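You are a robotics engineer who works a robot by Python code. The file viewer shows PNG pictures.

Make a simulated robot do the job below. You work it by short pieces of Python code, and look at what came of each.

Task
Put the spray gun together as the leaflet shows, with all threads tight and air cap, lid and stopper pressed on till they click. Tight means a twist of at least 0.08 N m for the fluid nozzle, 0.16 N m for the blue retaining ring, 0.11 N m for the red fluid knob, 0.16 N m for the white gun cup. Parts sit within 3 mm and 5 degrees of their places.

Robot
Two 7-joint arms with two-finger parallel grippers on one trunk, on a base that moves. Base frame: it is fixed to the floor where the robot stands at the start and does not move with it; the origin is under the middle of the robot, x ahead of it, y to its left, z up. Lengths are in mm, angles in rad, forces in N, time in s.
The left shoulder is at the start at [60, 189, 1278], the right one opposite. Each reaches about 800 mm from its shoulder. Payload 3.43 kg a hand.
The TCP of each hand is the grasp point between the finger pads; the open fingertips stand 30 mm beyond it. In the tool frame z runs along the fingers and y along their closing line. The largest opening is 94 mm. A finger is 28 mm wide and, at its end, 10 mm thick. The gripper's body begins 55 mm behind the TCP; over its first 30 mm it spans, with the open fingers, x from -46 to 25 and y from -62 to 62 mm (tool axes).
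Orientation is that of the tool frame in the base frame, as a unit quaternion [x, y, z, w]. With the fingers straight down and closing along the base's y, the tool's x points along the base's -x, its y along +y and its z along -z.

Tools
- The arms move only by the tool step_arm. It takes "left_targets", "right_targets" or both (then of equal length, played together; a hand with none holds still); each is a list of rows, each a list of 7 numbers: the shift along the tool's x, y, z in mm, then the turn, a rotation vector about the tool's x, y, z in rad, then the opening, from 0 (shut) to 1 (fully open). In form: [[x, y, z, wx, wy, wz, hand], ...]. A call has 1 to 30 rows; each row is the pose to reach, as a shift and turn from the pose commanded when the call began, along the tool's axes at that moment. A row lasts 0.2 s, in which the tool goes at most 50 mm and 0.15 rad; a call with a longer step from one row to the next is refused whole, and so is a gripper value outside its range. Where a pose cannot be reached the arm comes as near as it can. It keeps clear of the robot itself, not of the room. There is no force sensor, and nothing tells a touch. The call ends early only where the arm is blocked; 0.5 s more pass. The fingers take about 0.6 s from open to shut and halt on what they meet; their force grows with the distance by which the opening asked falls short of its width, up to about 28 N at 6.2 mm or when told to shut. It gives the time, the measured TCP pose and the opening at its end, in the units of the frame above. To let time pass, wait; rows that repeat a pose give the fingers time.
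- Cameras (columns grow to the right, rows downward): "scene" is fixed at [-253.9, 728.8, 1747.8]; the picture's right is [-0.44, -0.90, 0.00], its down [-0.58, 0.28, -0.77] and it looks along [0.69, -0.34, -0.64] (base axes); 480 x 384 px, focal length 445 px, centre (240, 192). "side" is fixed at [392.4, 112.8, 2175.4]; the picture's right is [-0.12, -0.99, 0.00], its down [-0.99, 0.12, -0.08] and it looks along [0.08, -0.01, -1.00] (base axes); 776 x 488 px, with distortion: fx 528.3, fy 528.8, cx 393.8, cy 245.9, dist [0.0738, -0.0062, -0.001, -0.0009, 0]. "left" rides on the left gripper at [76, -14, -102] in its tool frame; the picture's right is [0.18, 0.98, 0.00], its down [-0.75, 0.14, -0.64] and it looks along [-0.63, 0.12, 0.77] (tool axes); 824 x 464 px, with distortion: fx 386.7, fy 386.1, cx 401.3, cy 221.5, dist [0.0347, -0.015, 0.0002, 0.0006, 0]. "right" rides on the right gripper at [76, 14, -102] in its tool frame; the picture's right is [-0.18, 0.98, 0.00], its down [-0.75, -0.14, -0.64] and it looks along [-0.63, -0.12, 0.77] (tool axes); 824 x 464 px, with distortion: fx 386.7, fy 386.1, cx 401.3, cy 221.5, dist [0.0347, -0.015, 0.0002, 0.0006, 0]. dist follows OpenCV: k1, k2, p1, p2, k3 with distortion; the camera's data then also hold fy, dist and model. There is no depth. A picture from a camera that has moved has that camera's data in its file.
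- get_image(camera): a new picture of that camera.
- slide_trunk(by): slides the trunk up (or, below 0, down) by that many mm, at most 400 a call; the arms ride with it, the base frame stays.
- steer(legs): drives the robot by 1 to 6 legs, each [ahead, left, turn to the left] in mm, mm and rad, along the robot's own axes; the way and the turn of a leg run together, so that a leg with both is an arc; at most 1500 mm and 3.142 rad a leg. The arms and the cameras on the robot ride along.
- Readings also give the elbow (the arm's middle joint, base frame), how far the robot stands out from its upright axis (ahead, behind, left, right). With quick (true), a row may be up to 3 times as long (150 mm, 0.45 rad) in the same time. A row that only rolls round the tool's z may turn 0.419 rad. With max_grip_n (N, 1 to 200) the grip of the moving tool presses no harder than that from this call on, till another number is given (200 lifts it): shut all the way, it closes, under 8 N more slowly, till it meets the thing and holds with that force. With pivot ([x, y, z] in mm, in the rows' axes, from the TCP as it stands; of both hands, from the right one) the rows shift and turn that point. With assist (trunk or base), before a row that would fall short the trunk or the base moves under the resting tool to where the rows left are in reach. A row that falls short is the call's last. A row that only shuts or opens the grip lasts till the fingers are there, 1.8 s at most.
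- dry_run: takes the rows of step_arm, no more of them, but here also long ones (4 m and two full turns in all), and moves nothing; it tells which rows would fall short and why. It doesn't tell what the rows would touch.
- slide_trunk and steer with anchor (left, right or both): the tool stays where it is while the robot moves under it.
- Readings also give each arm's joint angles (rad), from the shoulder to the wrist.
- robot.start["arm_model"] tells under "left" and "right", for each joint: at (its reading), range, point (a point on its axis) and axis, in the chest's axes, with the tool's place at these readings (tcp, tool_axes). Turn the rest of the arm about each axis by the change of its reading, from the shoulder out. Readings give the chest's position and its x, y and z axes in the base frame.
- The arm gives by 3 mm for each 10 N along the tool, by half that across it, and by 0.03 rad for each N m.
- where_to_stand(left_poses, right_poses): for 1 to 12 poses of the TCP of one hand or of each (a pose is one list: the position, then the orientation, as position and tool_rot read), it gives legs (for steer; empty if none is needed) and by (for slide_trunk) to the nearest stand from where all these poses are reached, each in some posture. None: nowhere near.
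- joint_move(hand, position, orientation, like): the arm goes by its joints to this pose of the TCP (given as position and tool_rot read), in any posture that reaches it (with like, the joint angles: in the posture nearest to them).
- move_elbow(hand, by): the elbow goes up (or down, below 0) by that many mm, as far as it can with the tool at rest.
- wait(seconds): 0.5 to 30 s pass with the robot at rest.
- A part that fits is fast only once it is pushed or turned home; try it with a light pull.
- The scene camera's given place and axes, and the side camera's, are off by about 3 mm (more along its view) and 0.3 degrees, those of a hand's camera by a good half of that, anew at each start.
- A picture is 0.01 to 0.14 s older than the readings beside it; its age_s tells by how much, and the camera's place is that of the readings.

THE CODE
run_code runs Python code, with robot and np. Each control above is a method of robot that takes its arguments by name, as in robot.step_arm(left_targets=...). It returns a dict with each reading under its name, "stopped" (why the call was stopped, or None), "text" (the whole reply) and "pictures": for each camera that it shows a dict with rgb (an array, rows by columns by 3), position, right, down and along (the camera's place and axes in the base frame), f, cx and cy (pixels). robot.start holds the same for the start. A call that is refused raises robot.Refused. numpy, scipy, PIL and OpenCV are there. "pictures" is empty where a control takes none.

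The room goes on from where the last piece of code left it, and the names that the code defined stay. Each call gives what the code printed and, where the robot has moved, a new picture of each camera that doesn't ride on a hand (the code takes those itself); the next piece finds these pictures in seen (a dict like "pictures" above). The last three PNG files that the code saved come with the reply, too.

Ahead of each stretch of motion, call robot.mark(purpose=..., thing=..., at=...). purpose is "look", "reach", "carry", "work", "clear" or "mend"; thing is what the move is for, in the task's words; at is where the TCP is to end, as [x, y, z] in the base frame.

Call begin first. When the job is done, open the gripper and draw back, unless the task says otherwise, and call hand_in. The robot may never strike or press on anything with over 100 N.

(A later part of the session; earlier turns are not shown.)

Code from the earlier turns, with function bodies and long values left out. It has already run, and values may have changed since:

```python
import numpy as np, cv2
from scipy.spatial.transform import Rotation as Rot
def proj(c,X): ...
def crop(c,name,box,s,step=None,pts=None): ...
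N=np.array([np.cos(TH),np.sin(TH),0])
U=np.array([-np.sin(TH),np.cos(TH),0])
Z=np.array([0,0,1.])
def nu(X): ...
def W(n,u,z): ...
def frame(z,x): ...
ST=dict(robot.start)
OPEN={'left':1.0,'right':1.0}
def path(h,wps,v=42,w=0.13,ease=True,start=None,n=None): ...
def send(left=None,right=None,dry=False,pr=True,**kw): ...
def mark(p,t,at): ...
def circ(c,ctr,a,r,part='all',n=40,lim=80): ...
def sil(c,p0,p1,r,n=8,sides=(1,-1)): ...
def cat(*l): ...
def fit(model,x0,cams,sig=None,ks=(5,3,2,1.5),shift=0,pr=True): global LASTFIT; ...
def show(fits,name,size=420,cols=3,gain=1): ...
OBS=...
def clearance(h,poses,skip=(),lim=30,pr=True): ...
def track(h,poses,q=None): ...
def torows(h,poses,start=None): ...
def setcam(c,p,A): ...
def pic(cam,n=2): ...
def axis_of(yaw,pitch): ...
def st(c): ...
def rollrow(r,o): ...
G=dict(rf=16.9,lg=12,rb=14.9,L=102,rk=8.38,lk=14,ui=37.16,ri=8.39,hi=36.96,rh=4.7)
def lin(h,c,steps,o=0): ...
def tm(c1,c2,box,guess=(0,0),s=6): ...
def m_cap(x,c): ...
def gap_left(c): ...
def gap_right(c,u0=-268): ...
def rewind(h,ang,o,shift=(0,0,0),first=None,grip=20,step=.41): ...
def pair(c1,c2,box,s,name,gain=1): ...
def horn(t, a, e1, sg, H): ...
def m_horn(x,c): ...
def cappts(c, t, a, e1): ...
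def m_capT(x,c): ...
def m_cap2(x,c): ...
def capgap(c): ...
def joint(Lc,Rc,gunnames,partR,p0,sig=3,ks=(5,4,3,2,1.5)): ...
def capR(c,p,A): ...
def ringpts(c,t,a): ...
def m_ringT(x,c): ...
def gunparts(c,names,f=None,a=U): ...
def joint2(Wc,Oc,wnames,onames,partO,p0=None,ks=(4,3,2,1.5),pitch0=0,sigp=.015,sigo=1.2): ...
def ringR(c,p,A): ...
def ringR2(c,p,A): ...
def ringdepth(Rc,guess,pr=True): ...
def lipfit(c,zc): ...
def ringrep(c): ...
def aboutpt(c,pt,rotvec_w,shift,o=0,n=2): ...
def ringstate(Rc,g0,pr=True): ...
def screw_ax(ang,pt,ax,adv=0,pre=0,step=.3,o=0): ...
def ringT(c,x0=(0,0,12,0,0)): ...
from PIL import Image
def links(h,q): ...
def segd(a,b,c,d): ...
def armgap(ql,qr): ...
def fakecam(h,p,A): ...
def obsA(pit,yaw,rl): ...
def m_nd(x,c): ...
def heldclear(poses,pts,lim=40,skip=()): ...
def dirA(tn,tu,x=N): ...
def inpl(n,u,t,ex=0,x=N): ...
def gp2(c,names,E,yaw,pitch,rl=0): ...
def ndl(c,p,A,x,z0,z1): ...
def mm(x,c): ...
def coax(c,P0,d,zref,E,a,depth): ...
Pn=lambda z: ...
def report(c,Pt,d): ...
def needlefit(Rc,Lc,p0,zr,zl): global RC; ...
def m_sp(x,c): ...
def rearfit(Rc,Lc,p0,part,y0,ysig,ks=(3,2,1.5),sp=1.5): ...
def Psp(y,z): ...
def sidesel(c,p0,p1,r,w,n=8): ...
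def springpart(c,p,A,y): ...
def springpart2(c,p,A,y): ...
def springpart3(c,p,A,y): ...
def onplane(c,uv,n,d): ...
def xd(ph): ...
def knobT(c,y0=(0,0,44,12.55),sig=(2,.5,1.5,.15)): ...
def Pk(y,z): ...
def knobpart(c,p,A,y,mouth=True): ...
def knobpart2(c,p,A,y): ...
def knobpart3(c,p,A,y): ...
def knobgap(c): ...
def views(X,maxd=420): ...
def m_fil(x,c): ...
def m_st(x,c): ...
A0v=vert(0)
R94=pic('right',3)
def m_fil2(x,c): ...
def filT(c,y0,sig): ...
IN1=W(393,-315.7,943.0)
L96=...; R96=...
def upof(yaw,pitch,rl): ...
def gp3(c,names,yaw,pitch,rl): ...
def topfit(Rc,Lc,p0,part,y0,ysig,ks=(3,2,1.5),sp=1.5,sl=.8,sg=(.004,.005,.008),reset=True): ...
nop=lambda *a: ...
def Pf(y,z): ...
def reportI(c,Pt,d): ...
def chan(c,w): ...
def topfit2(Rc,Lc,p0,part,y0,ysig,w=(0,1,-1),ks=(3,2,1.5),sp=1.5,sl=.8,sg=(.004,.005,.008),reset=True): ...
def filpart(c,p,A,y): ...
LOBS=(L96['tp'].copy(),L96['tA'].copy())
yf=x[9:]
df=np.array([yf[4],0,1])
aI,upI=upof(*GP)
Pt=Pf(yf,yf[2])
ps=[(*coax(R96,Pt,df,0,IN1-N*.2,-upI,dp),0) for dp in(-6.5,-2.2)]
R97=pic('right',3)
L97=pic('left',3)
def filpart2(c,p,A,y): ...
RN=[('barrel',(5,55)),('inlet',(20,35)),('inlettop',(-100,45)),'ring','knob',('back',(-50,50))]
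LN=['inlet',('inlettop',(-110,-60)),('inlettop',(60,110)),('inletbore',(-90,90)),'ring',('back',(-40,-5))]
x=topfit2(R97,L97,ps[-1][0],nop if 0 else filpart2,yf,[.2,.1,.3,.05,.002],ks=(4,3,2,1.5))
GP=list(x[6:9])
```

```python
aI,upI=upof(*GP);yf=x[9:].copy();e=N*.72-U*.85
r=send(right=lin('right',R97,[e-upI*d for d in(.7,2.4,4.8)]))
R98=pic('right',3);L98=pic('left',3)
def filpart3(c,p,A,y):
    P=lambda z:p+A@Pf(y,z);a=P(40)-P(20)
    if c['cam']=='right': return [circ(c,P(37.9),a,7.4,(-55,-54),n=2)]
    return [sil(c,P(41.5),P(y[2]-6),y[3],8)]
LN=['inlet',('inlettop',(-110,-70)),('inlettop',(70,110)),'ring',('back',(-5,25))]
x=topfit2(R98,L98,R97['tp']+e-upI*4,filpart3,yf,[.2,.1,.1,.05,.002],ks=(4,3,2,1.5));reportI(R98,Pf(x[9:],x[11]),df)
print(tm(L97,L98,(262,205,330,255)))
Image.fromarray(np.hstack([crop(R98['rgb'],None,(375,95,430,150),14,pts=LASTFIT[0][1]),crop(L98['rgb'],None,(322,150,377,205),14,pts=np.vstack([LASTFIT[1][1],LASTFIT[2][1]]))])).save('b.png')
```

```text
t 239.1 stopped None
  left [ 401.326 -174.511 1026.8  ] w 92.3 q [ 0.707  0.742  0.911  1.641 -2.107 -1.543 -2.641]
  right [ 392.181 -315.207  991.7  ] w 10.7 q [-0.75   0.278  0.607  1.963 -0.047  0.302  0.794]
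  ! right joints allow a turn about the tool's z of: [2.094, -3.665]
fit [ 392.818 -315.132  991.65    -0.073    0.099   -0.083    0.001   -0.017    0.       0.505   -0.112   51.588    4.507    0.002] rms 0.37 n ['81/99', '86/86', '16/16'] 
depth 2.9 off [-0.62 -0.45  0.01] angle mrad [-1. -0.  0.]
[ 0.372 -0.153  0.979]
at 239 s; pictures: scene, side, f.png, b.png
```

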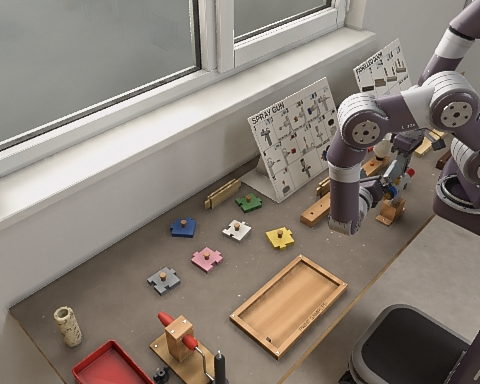

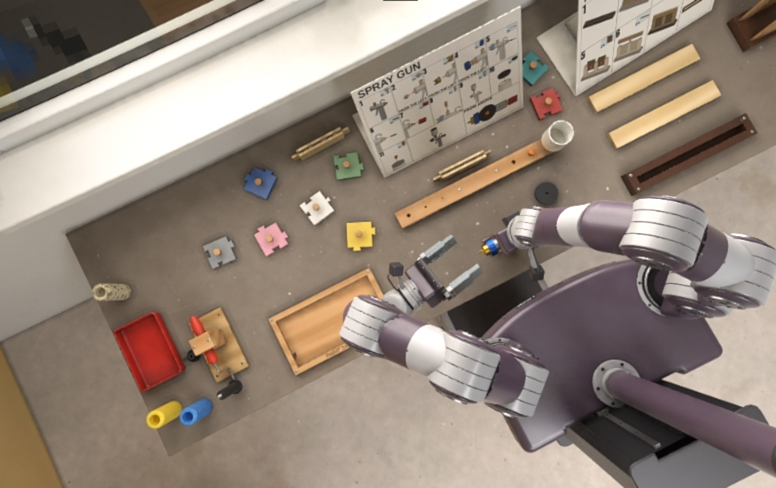

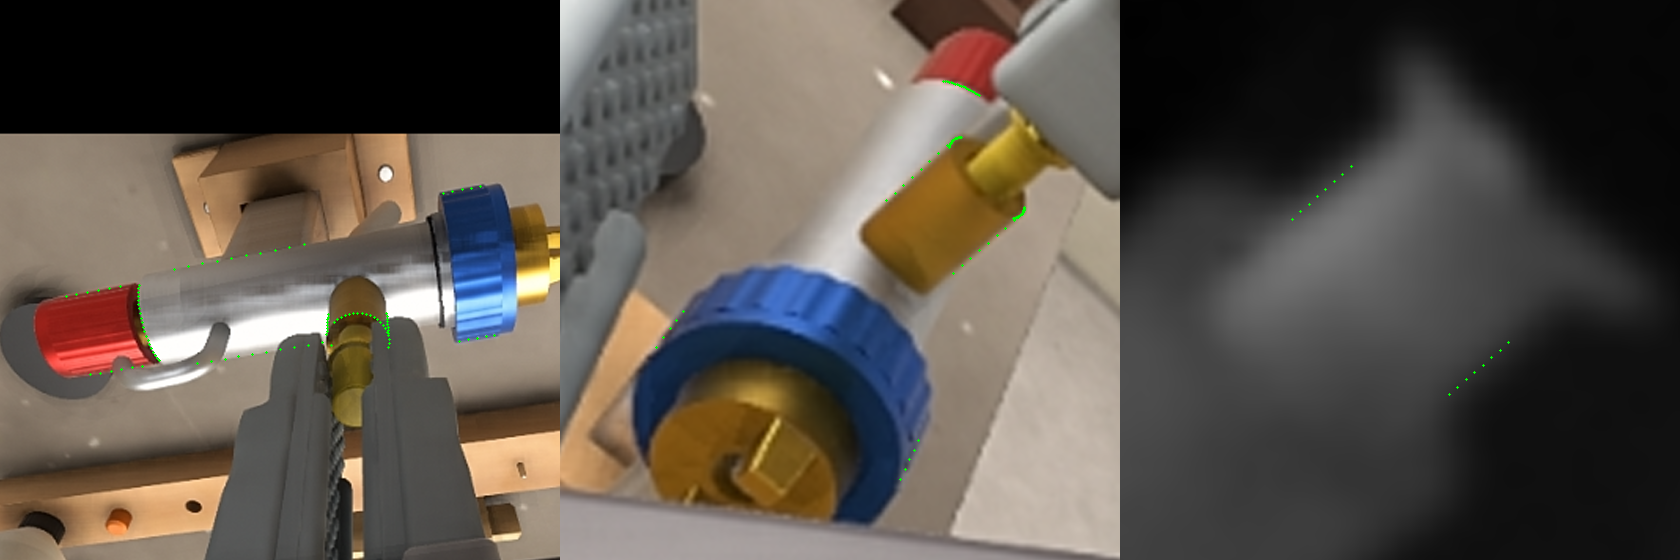

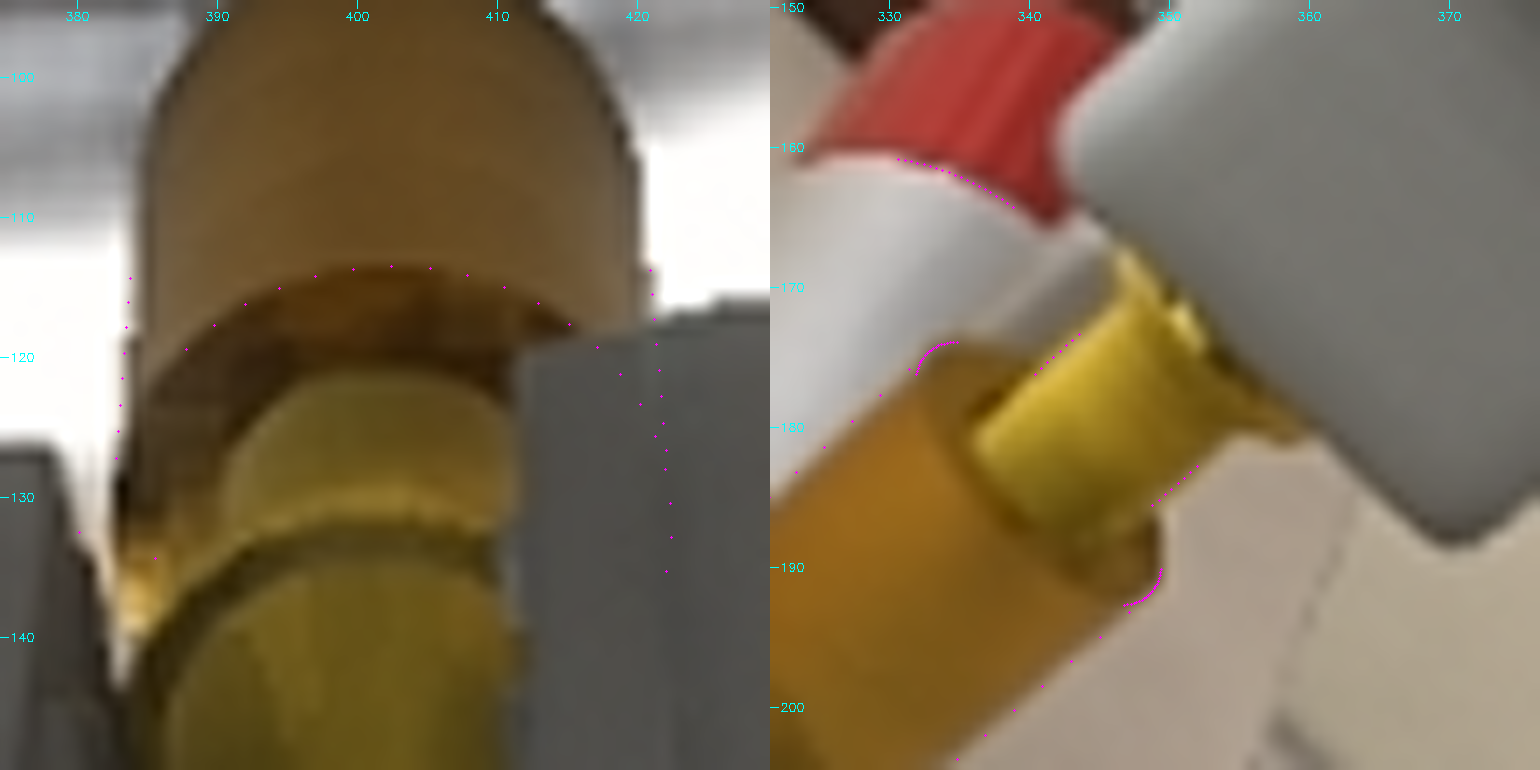

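```python
e=N*.35+U*.25
r=send(right=lin('right',R98,[e-upI*d for d in(4,9,12.6)]))
R99=pic('right',3);L99=pic('left',3)
RN=[('barrel',(5,55)),'ring','knob',('back',(-50,50))];LN=[('inlet',(17,28)),'ring']
x=topfit(R99,L99,R98['tp']+e-upI*11.3,nop,[],[],ks=(4,3,2,1.5));reportI(R99,Pf(yf,37.9),df)
print(tm(L98,L99,(262,205,330,255)))
Image.fromarray(np.hstack([crop(R99['rgb'],None,(370,95,435,190),8),crop(L99['rgb'],None,(300,145,395,240),8)])).save('b.png')
```

```text
t 240.0 stopped None
  left [ 401.292 -174.605 1026.8  ] w 92.3 q [ 0.707  0.742  0.913  1.641 -2.107 -1.541 -2.641]
  right [ 392.735 -315.73   980.9  ] w 10.7 q [-0.75   0.311  0.625  1.944 -0.052  0.271  0.799]
  ! right joints allow a turn about the tool's z of: [2.094, -3.84]
fit [ 393.138 -315.747  978.742   -0.178    0.203   -0.293    0.001   -0.016   -0.001] rms 0.44 n ['56/62', '26/26'] 
depth 2.2 off [-0.21 -0.76  0.01] angle mrad [-2.  1. -0.]
[-0.22  -0.051  0.991]
at 240 s; pictures: scene, side, f.png, b.png
```

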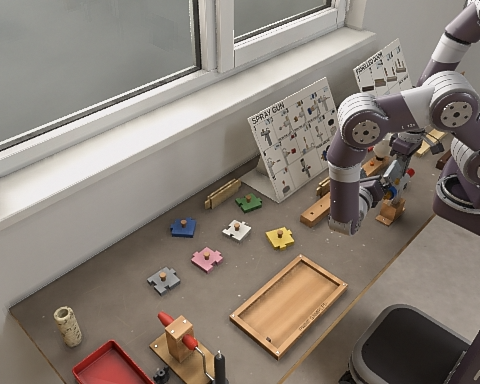

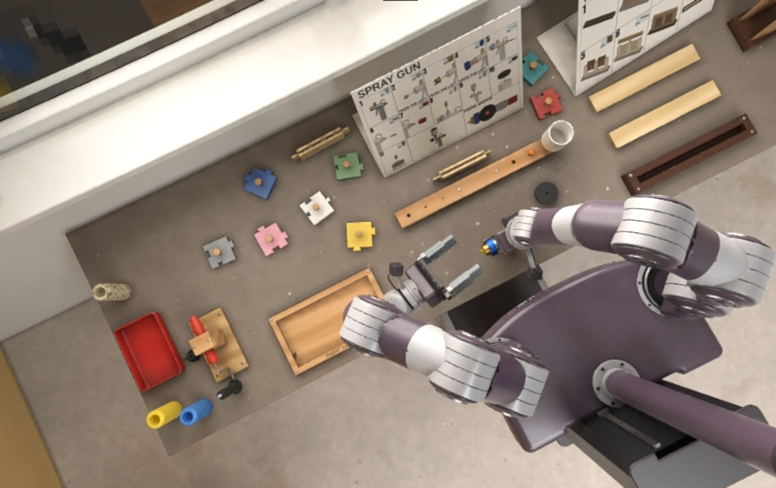

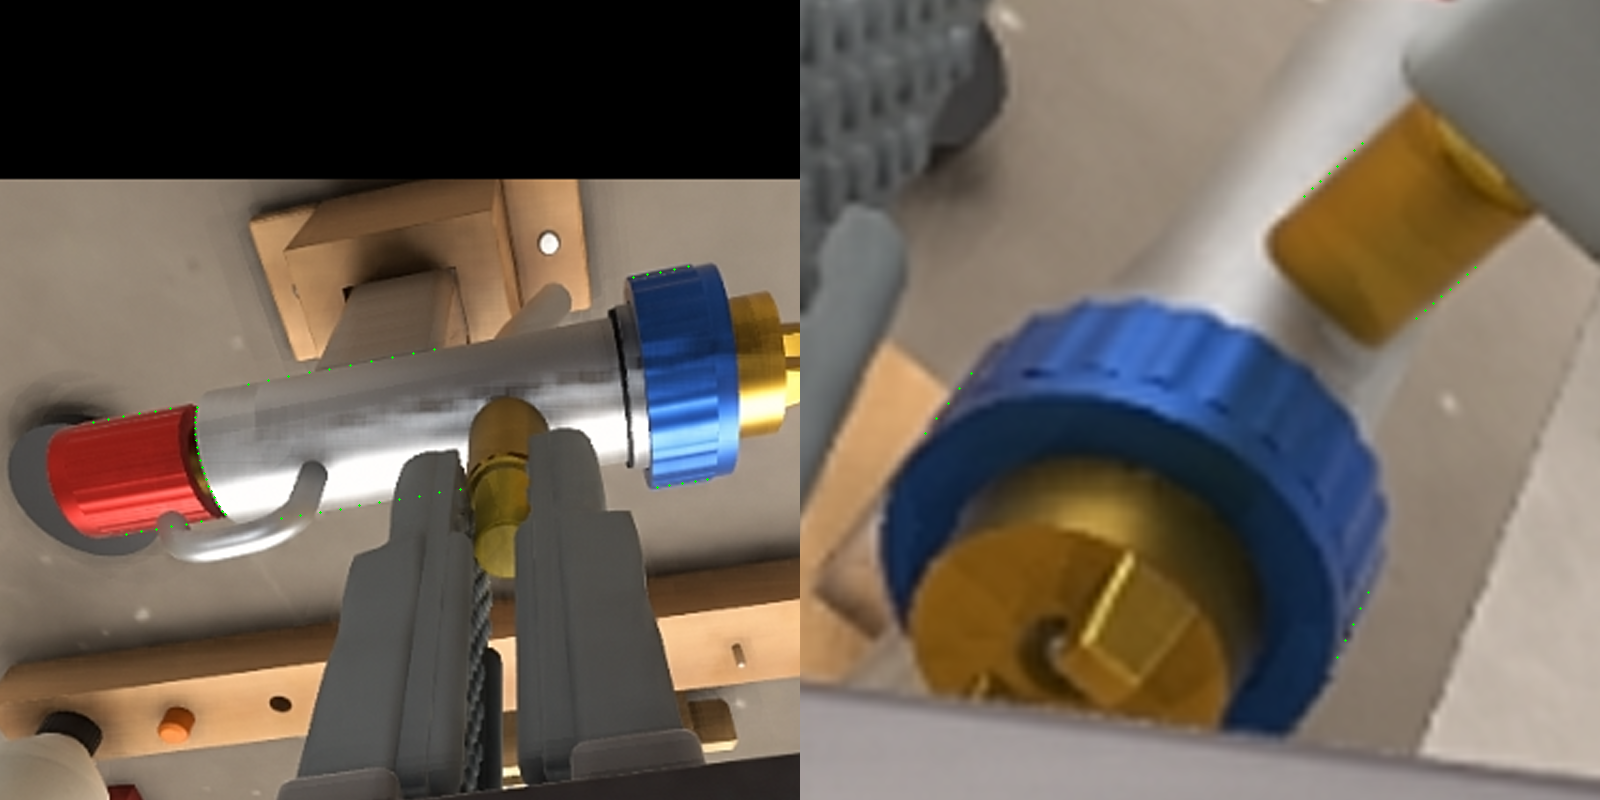

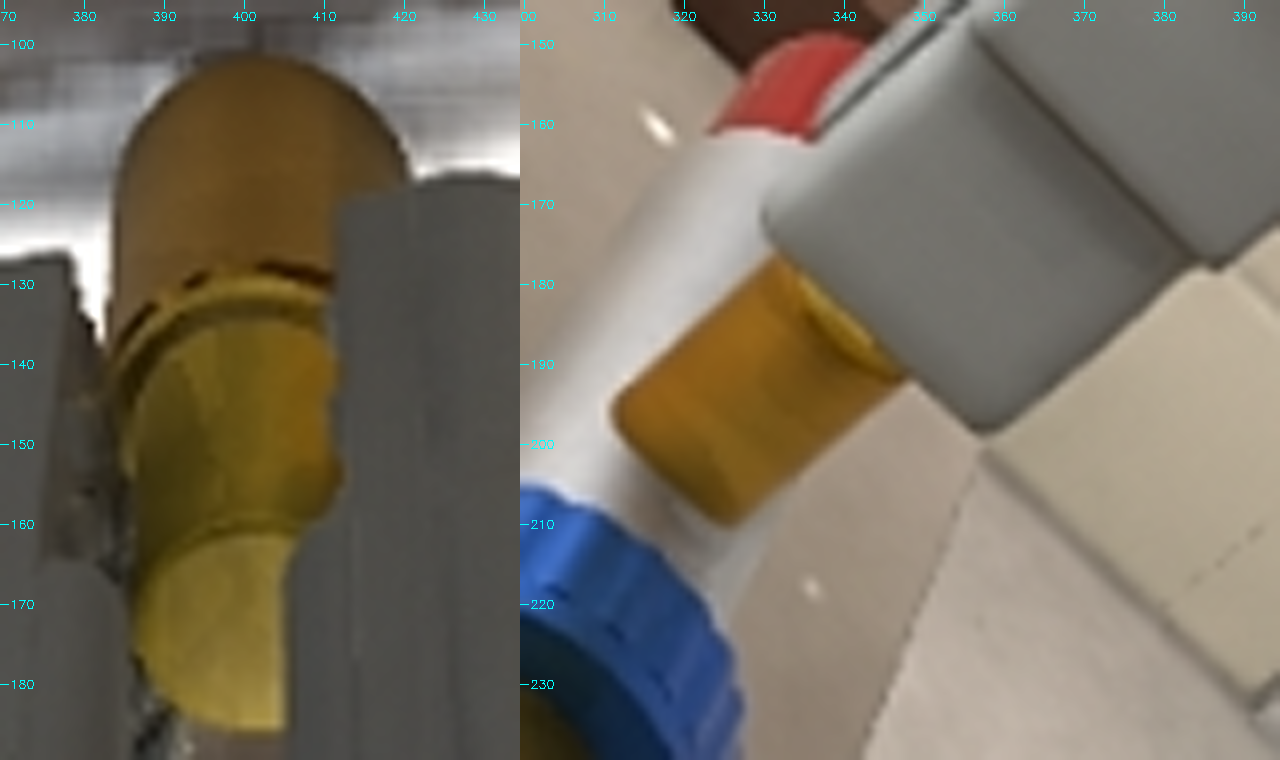

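```python
def m_cup(x,c):
    b=W(x[0],x[1],799.5);a=Z+N*x[2]+U*x[3];a/=np.linalg.norm(a);H,r,hc,rn=x[4:8]
    l=[sil(c,b+a*(hc+2),b+a*(H-12),r,10)]
    if c is R94: l+=[circ(c,b+a*H,a,r,(-60,45)),circ(c,b+a*H,a,r,(150,215)),circ(c,b+a*hc,a,r,'near'),circ(c,b,a,rn,(-30,70))]
    elif c is R96: l+=[circ(c,b+a*H,a,r,(-90,60)),circ(c,b+a*hc,a,r,(-80,-30)),circ(c,b,a,rn,(-60,70))]
    else: l+=[circ(c,b+a*H,a,r,(-90,130)),circ(c,b,a,rn,'near'),sil(c,b,b+a*10,rn,4)]
    return cat(*l)
show([(c,proj(c,m_cup([563,-569,0,0,93,30,38,13],c)[0])) for c in(R94,R96,L96)],'a.png',560)
XC=fit(m_cup,[563,-569,0,0,93,30,38,13],[R94,R96,L96],sig=[4,4,.02,.02,4,2,5,2],shift=1.5,ks=(7,5,3,2,1.5));show(LASTFIT,'f.png',560)
```

```text
fit [ 562.423 -563.381    0.007   -0.013   98.991   30.213   42.66    13.283] rms 0.4 n ['68/100', '60/80', '63/68'] [[-0.1, 0.1, 0.6], [0.6, 0.6, -0.5], [-0.8, 0.0, -0.1]]
at 240 s; pictures: a.png, f.png
```

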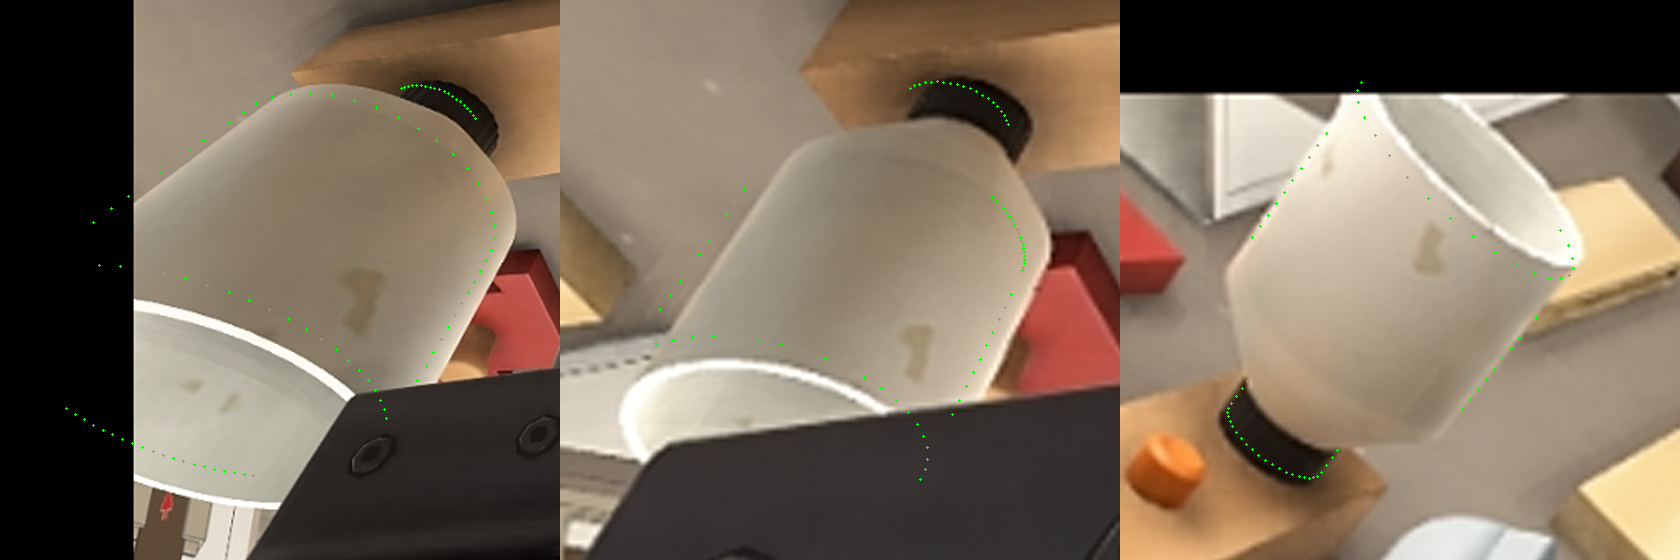

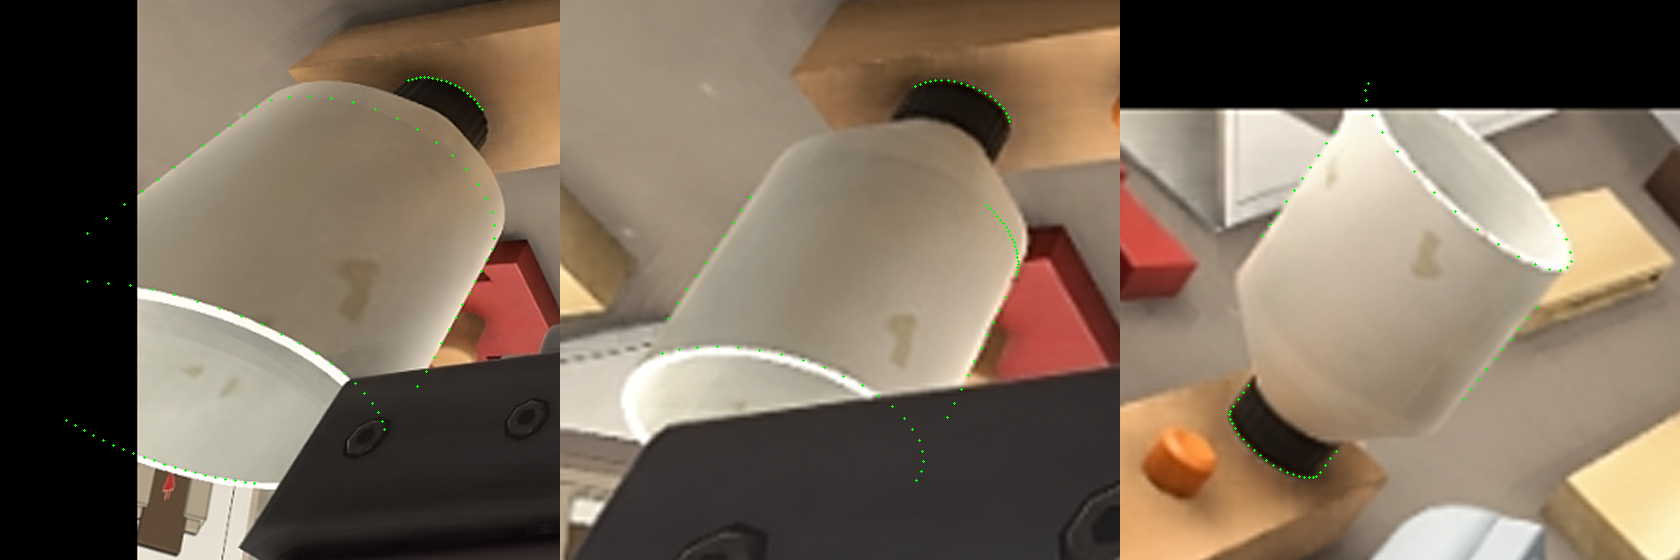

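```python
OBS['cup']=('c',563,-564,31,899);OBS['filtin']=('c',393,-315.5,7,964)
p0,A0=R98['tp']+e-upI*12.6,R98['tA'];PC=W(562.8,-564.2,944)
OPEN['right']=.28
ps=[(p0+upI*1,A0,.28)]+path('right',[(p0+upI*28,A0,.3,25),(W(412,-342,1013),A0v,.45),(PC+W(-12,16,14),A0v,.9),(PC,A0v,.9)],start=(p0+upI,A0))
tr=track('right',ps);print(len(ps));print(tr.round(2)[[0,4,8,-1]]);clearance('right',ps[3:],lim=35)
rows=torows('right',ps,start=(p0,A0));r=send(right=rows,dry=True)
if 'every row' in r['text']:
    mark('clear','filter',ps[2][0]);r=send(right=rows[:3],pr=False);R100=pic('right',3)
    mark('reach','white gun cup',PC-Z*41);r=send(right=torows('right',ps[3:],start=ps[2][:2]))
    R101=pic('right',3);L101=pic('left',3);print(nu(R101['tp']))
    Image.fromarray(R101['rgb']).save('a.png')
    Image.fromarray(np.hstack([crop(R100['rgb'],None,(360,80,445,175),8),crop(L101['rgb'],None,(300,135,395,230),8)])).save('b.png')
    def m_cup2(x,c):
        b=W(x[0],x[1],799.5);a=Z+N*x[2]+U*x[3];a/=np.linalg.norm(a);H,r,hc,wl=x[4:8]
        return cat(circ(c,b+a*H,a,r,(-150,150),n=60),circ(c,b+a*H,a,r-wl,(-150,150),n=60),sil(c,b+a*(hc+2),b+a*(H-25),r,8),circ(c,b+a*hc,a,r,'near'))
    XC2=fit(m_cup2,[562.5,-563.6,0,0,99,30.2,40,2],[R101],sig=[3,3,.004,.004,.8,.5,4,1],ks=(6,4,3,2,1.5));show(LASTFIT,'f.png',700)
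```

```text
11
[[-0.75  0.32  0.63  1.94 -0.05  0.27  0.79  0.  ]
 [-0.43  0.26  0.6   1.97  0.01  0.31  0.42  0.  ]
 [ 0.01  0.49  0.56  1.72  0.01  0.37 -0.02  0.  ]
 [ 0.12  0.63  0.52  1.58  0.01  0.41 -0.13  0.  ]]
right 8 clear {('hook', 'fingers'): (30.9, 0), ('filtin', 'fingers'): (18.4, 0), ('cup', 'fingers'): (18.7, 7)}
11 rows: every row is in reach
t 243.2 stopped None
  left [ 401.144 -175.296 1027.   ] w 92.3 q [ 0.71   0.74   0.913  1.641 -2.11  -1.541 -2.642]
  right [ 563.528 -564.826  945.5  ] w 84.7 q [ 0.126  0.62   0.524  1.583  0.021  0.417 -0.14 ]
  ! right joints allow a turn about the tool's z of: [3.142, -2.793]
[ 563.091 -564.562  945.793]
fit [ 564.273 -562.545    0.001    0.001   99.379   30.33    35.745    2.614] rms 0.3 n ['95/96']
at 243 s; pictures: scene, side, a.png, b.png, f.png
```

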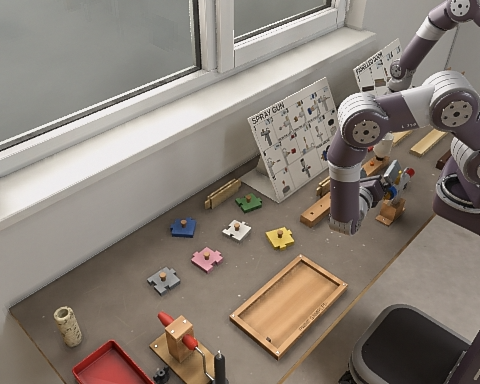

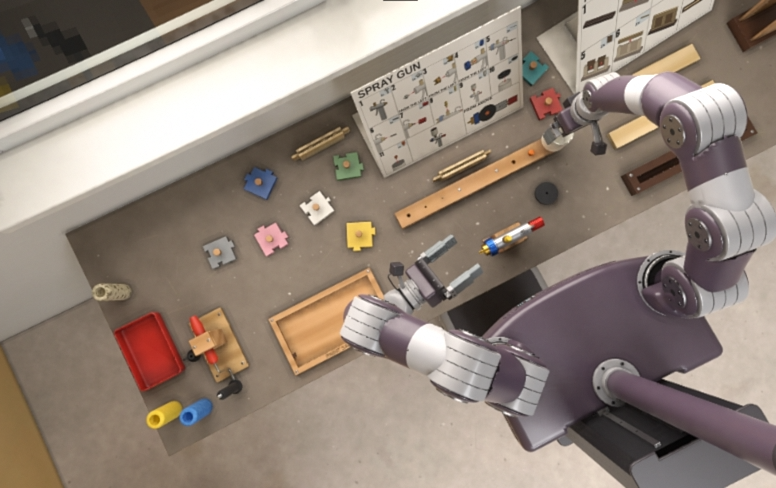

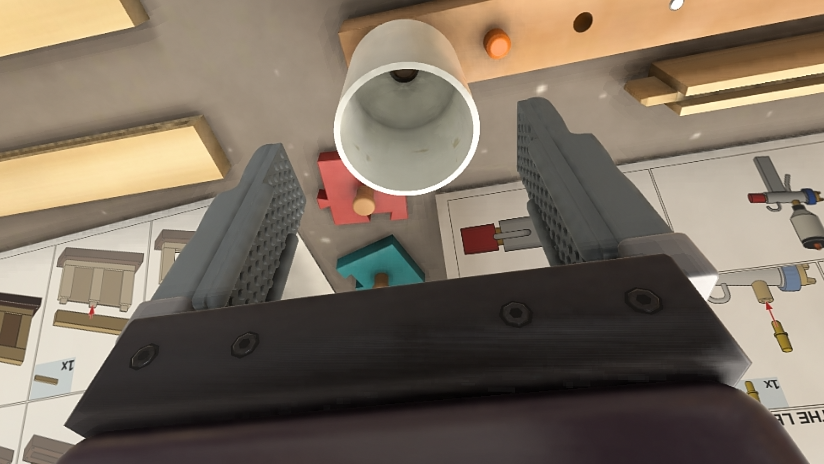

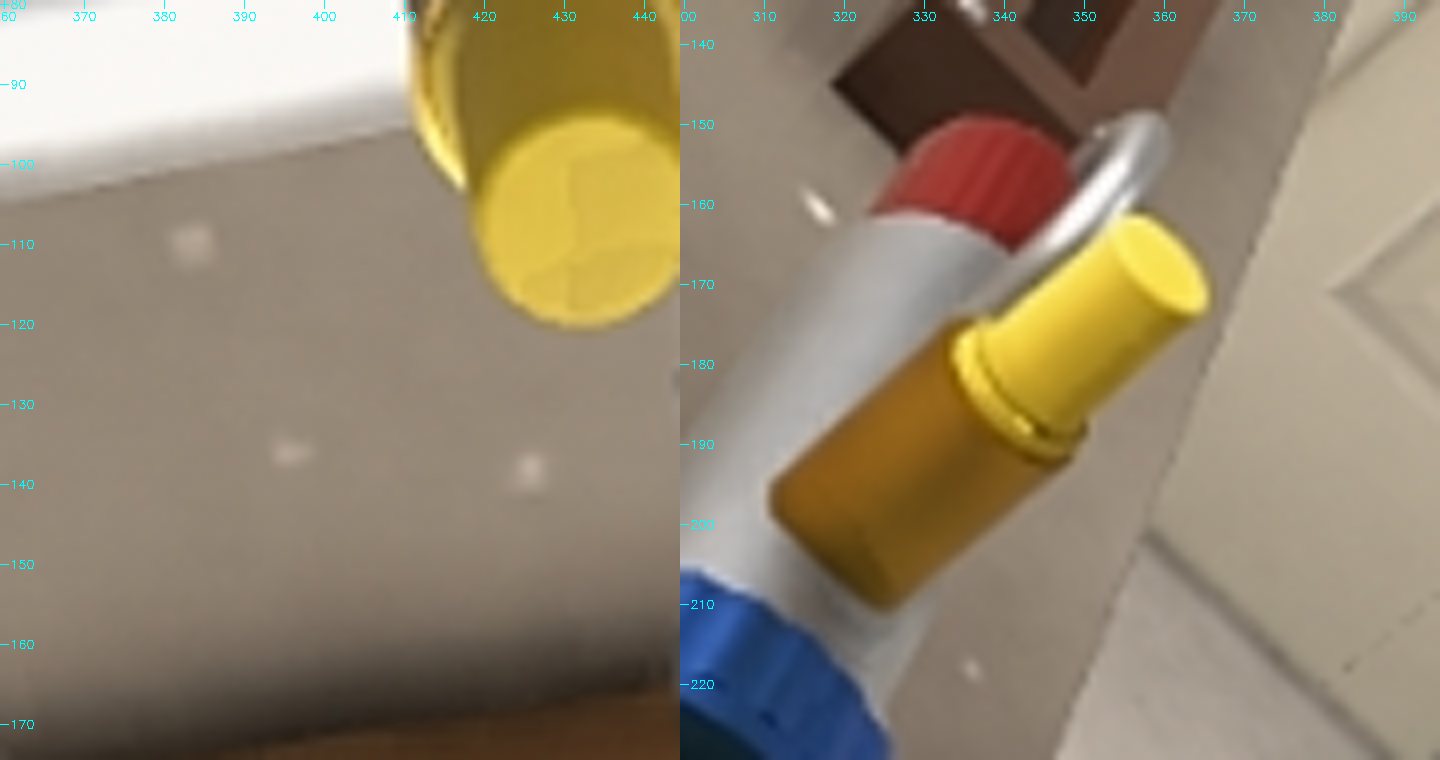

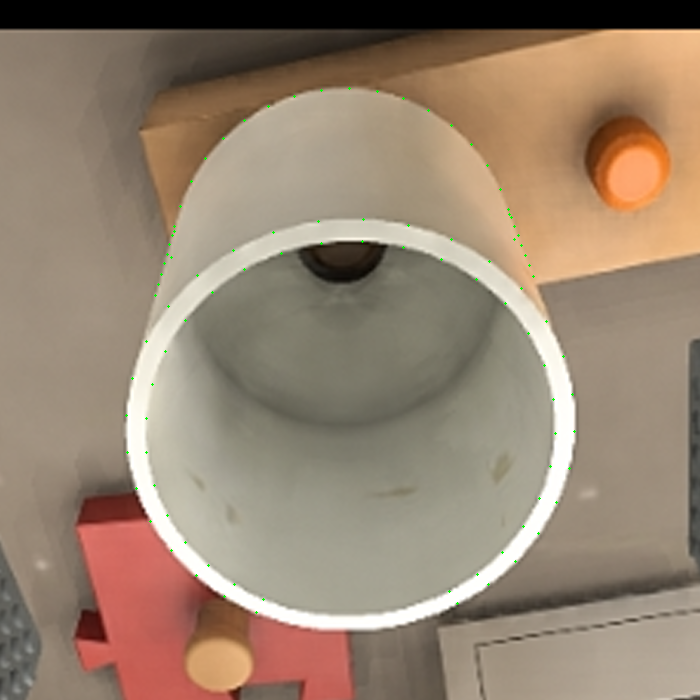

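```python
PG=W(564.0,-562.9,905)
ps=[(PG+Z*17,A0v,.85),(PG,A0v,.78)]
rows=torows('right',ps,start=st(R101));rows.append(rollrow(rows[-1],0))
r=send(right=rows,max_grip_n=16)
R102=pic('right',3);L102=pic('left',2);print(nu(R102['tp']),[nu(a).round(3) for a in R102['tA'].T])
def Pc(y,z): return np.array([y[0]+y[3]*(z-y[2]),y[1]+y[4]*(z-y[2]),z])   # y: x,y at rim, rim z, slopes
def cupR(c,p,A,y):
    P=lambda h:p+A@Pc(y,y[2]+h);a=P(10)-P(0)
    return [circ(c,P(0),a,30.33,(-75,60),n=50),circ(c,P(0),a,27.72,(-80,60),n=50),circ(c,P(63.6),a,30.33,(-60,45),n=40),sil(c,P(32),P(58),30.33,6)]
def cupT(c,y0,sig=(2,.3,1,.006,.002)):
    y=fit(lambda y,c:cat(*cupR(c,*st(c),y)),y0,[c],sig=sig,ks=(6,4,3,2,1.5));show(LASTFIT,'f.png',800);return y
yc=cupT(R102,[0,0,6.2,0,0]);Image.fromarray(R102['rgb']).save('a.png')
```

```text
t 245.3 stopped None
  left [ 401.307 -175.143 1027.   ] w 92.3 q [ 0.709  0.74   0.913  1.641 -2.11  -1.541 -2.641]
  right [ 564.026 -564.05   905.1  ] w 59.1 q [ 0.12   0.724  0.55   1.518  0.003  0.344 -0.127]
  ! right joints allow a turn about the tool's z of: [2.967, -2.793]
[ 564.135 -563.929  904.446] [array([-1.   , -0.006, -0.003]), array([-0.006,  1.   , -0.   ]), array([ 0.003, -0.   , -1.   ])]
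fit [ 0.559 -0.213  6.051  0.003  0.004] rms 0.36 n ['79/82']
at 245 s; pictures: scene, side, f.png, a.png
```

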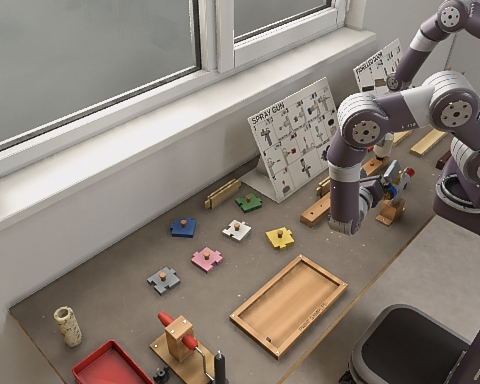

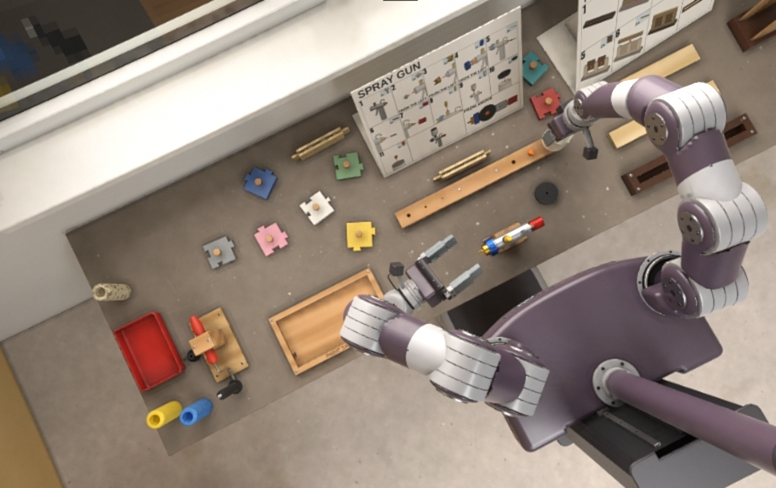

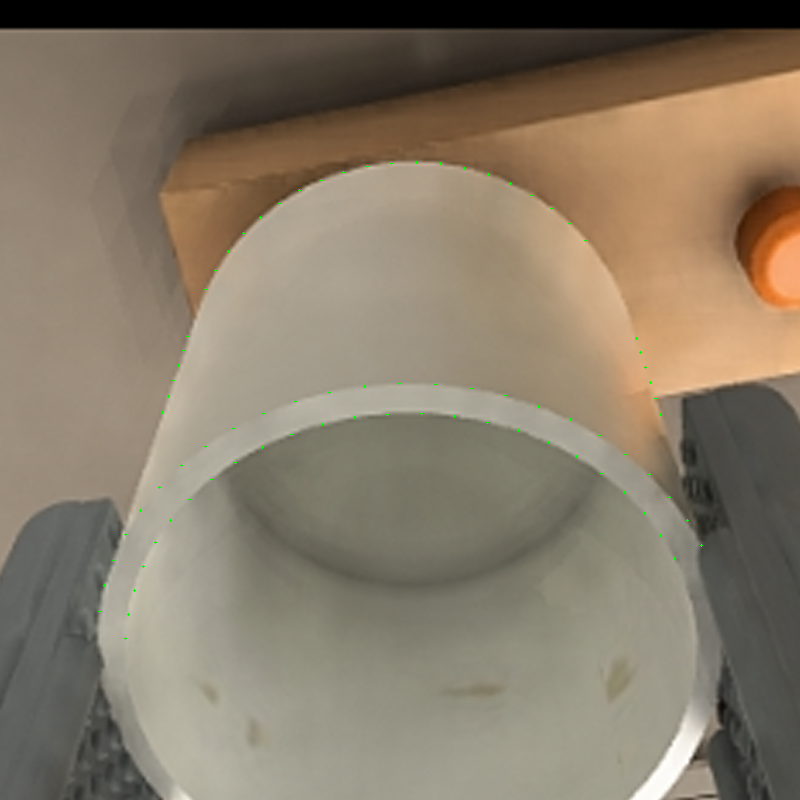

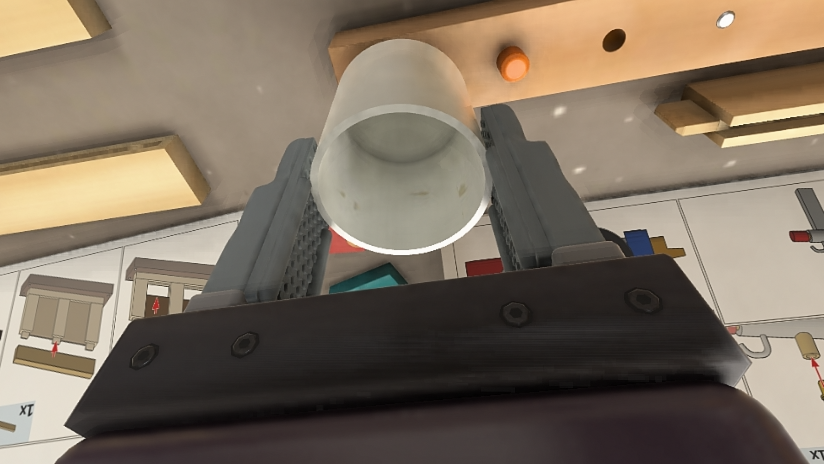

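```python
OBS.pop('cup',None)
p0,A0=st(R102);aI,upI=upof(*GP);AI=frame(-upI,-N);PP=IN1+upI*(105.5+28)+N*.8
wps=[(p0+Z*32,A0,0,22),(W(552,-550,975),A0v,0),(W(440,-385,1085),AI,0),(PP+Z*8,AI,0),(PP,AI,0,20)]
ps=path('right',wps,start=(p0,A0),v=38);tr=track('right',ps);print(len(ps));print(tr.round(2)[[0,4,8,-1]]);print([armgap(np.array(ST['left_joint angles']),b[:7])[0] for b in tr])
CP=np.array([[r_*np.cos(t),r_*np.sin(t),z] for t in np.arange(0,6.3,.4) for r_,z in((13.3,105.5),(30.3,70))])
clearance('right',ps,lim=45);heldclear(ps[2:],CP,45)
rows=torows('right',ps,start=(p0,A0));r=send(right=rows,dry=True)
if 'every row' in r['text']:
    mark('carry','white gun cup',IN1+upI*98);r=send(right=rows)
    R103=pic('right',3);L103=pic('left',3);print(nu(R103['tp']),nu(PP))
    Image.fromarray(np.vstack([R103['rgb'],L103['rgb']])).save('a.png')
    crop(L103['rgb'],'b.png',(295,70,455,230),6)
```

```text
13
[[ 0.12  0.7   0.54  1.53  0.    0.36 -0.13  0.  ]
 [-0.04  0.37  0.53  1.8  -0.01  0.44  0.05  0.  ]
 [-0.4   0.1   0.49  2.01 -0.03  0.55  0.43  0.  ]
 [-0.75  0.1   0.48  2.   -0.02  0.57  0.78  0.  ]]
[262, 262, 262, 262, 242, 213, 185, 158, 136, 106, 71, 41, 33]
right 13 clear {}
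held {'hook': (29.9, 8), 'inlet': (27.1, 10), 'filtin': (8.9, 10), 'capon': (43.1, 10)}
13 rows: every row is in reach
t 248.2 stopped None
  left [ 401.385 -174.639 1026.8  ] w 92.3 q [ 0.707  0.742  0.911  1.641 -2.107 -1.541 -2.641]
  right [ 391.128 -311.41  1075.3  ] w 59.0 q [-0.761  0.091  0.496  1.998 -0.031  0.567  0.794]
  ! right joints allow a turn about the tool's z of: [2.094, -3.665]
[ 392.432 -311.613 1074.954] [ 393.706 -313.25  1076.477]
at 248 s; pictures: scene, side, a.png, b.png
```

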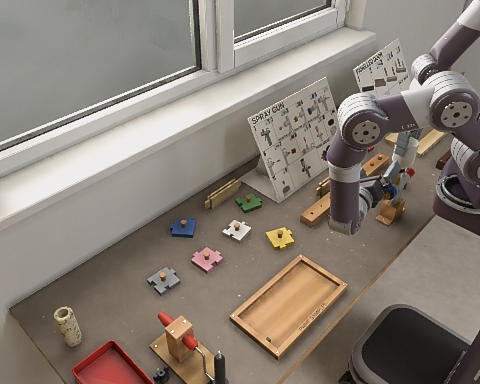

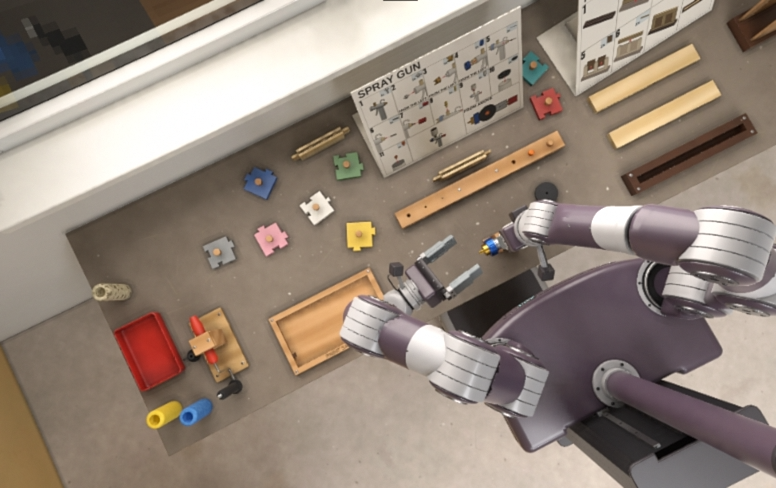

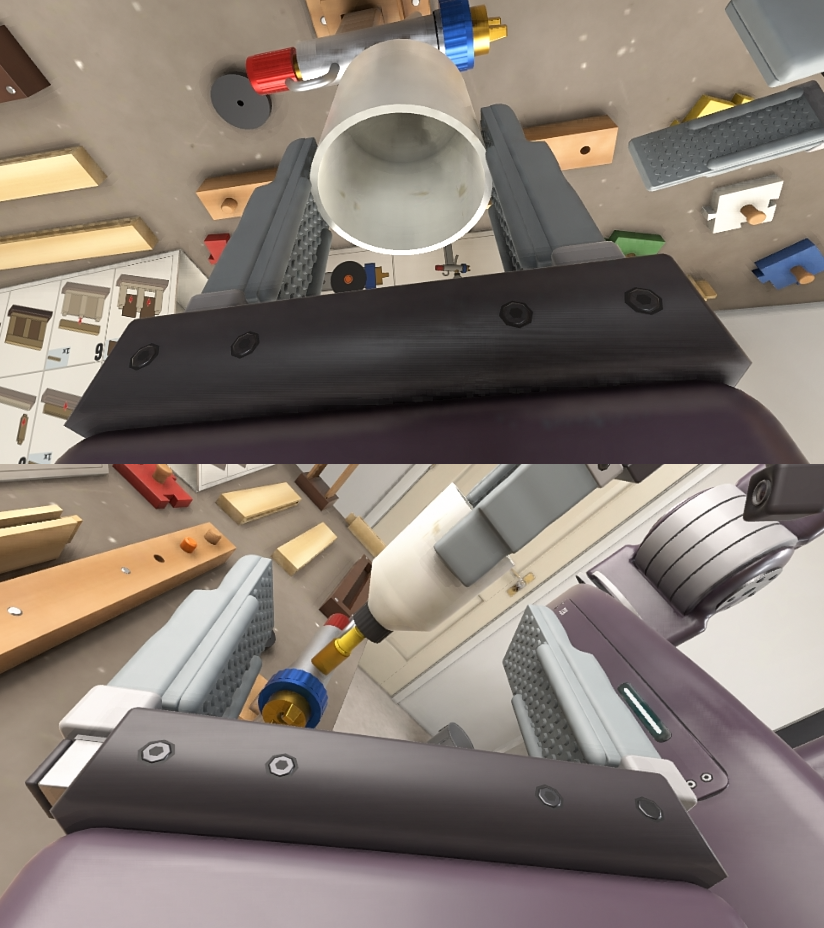

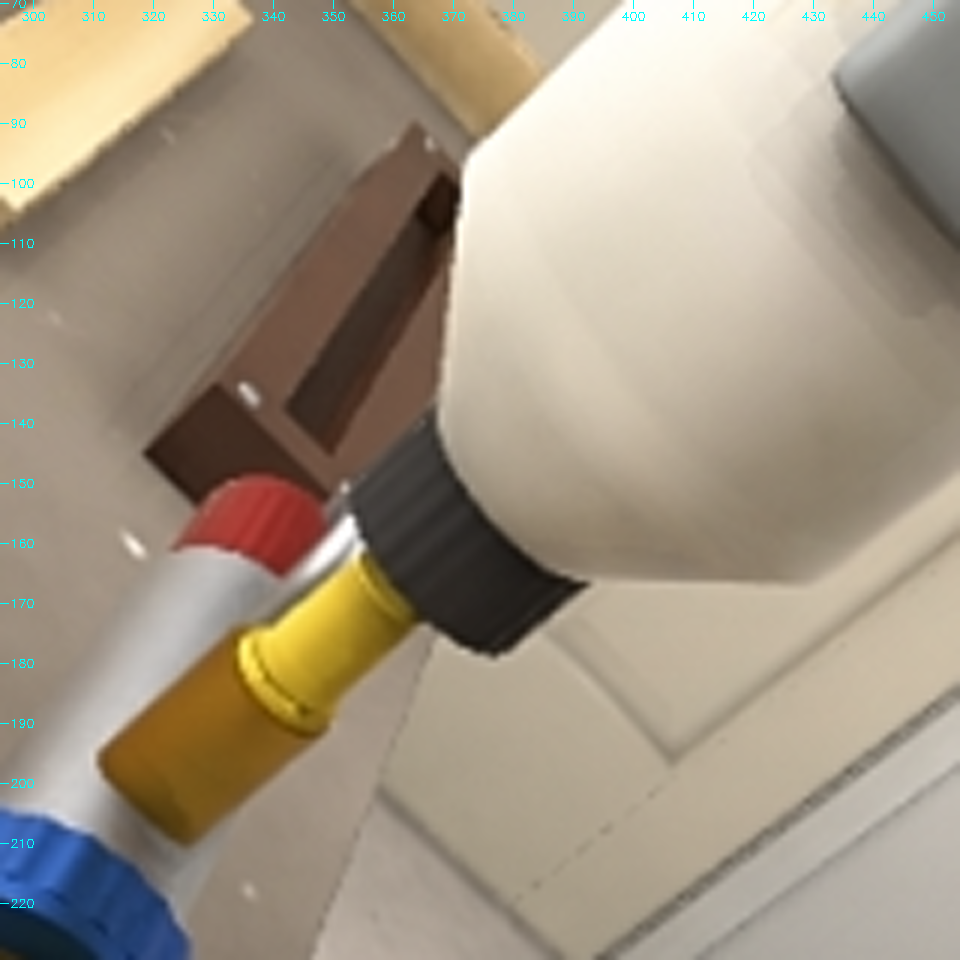

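```python
GE=dict(rf=8.0,rb=-9.0,bk=102.,kf=108.,kr=137.5)
def edgesG(c,g,yaw,pitch,rl):
    a,up=upof(yaw,pitch,rl);f=IN1-up*G['hi']+a*G['ui']
    return [circ(c,f+a*g[0],a,21.3,(-60,40),n=20),circ(c,f+a*g[1],a,21.3,(-60,40),n=20),circ(c,f-a*g[2],a,14.9,(-50,30),n=20),circ(c,f-a*g[3],a,12.6,(-60,60),n=20)]
def mE(x,c):
    i=0 if c is R96 else 1;d=W(*x[4+3*i:7+3*i]);gp=x[10:13]
    X,T=cat(*edgesG(c,x[:4],*gp),*gp3(c,[('barrel',(5,55)),('inlet',(20,35)),('inlettop',(-100,45)),'ring','knob'],*gp));return X+d,T
x=fit(mE,[8,-10,102,137.5,0,0,0,0,0,0,*GP],[R96,R97],sig=[2,3,1,2,.5,.5,.5,.5,.5,.5,.002,.003,.003],ks=(5,3,2,1.5));show(LASTFIT,'a.png',800);gE=x[:4].copy()
def cuppart(c,p,A,y):
    P=lambda h:p+A@Pc(y,y[2]+h);a=P(10)-P(0)
    if c['cam']=='right': return cupR(c,p,A,y)+[circ(c,P(0),a,30.33,(130,215),n=30)]
    H=y[5];rn=y[6]
    return [sil(c,P(H-11),P(H),rn,6),circ(c,P(H),a,rn,(-75,75),n=30),sil(c,P(10),P(60),30.33,10)]
def topfit3(Rc,Lc,p0,part,y0,ysig,ks=(3,2,1.5),sp=1.5,sl=.8,sg=(.003,.003,.005),useE=True):
    setcam(Lc,*LOBS);A=Rc['tA'];pref=Rc['tp'].copy()
    def mm(x,c):
        d=W(*x[:3])-pref if c['cam']=='right' else W(*x[3:6]);p=W(*x[:3])
        l=gp3(c,RN if c['cam']=='right' else LN,*x[6:9])+part(c,p,A,x[9:])
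        if c['cam']=='right' and useE: l+=edgesG(c,gE,*x[6:9])
        X,T=cat(*l);return X-d,T
    x=fit(mm,[*nu(p0),0,0,0,*GP,*y0],[Rc,Lc],sig=[sp,sp,sp,sl,sl,sl,*sg,*ysig],ks=ks);show(LASTFIT,'f.png',800)
    setcam(Rc,W(*x[:3]),A);setcam(Lc,Lc['tp']+W(*x[3:6]),Lc['tA']);return x
RN=[('barrel',(3,25)),'ring','knob'];LN=['inlet','ring',('back',(-40,20))]
x=topfit3(R103,L103,R103['tp'],cuppart,[*yc,99.3,13.2],[.7,.3,.7,.006,.003,1,.4],ks=(6,4,3,2,1.5),sp=2.5);y3=x[9:];print(y3)
dc=np.array([y3[3],y3[4],1]);Pt=Pc(y3,y3[2]+y3[5]);reportI(R103,Pt,dc)
```

```text
fit [  7.757  -9.346 101.955 137.137   0.018   0.037   0.269  -0.122   0.02    0.218   0.002  -0.017  -0.001] rms 0.44 n ['111/118', '104/118'] 
fit [ 392.52  -311.61  1074.127    0.174    1.326    0.35     0.007   -0.019    0.004    0.631   -0.252    5.7      0.004    0.006   99.098   13.101] rms 0.47 n ['162/179', '87/93'] 
[ 0.631 -0.252  5.7    0.004  0.006 99.098 13.101]
depth -26.4 off [-1.35  1.74 -0.03] angle mrad [-3.  3. -0.]
at 248 s; pictures: a.png, f.png
```

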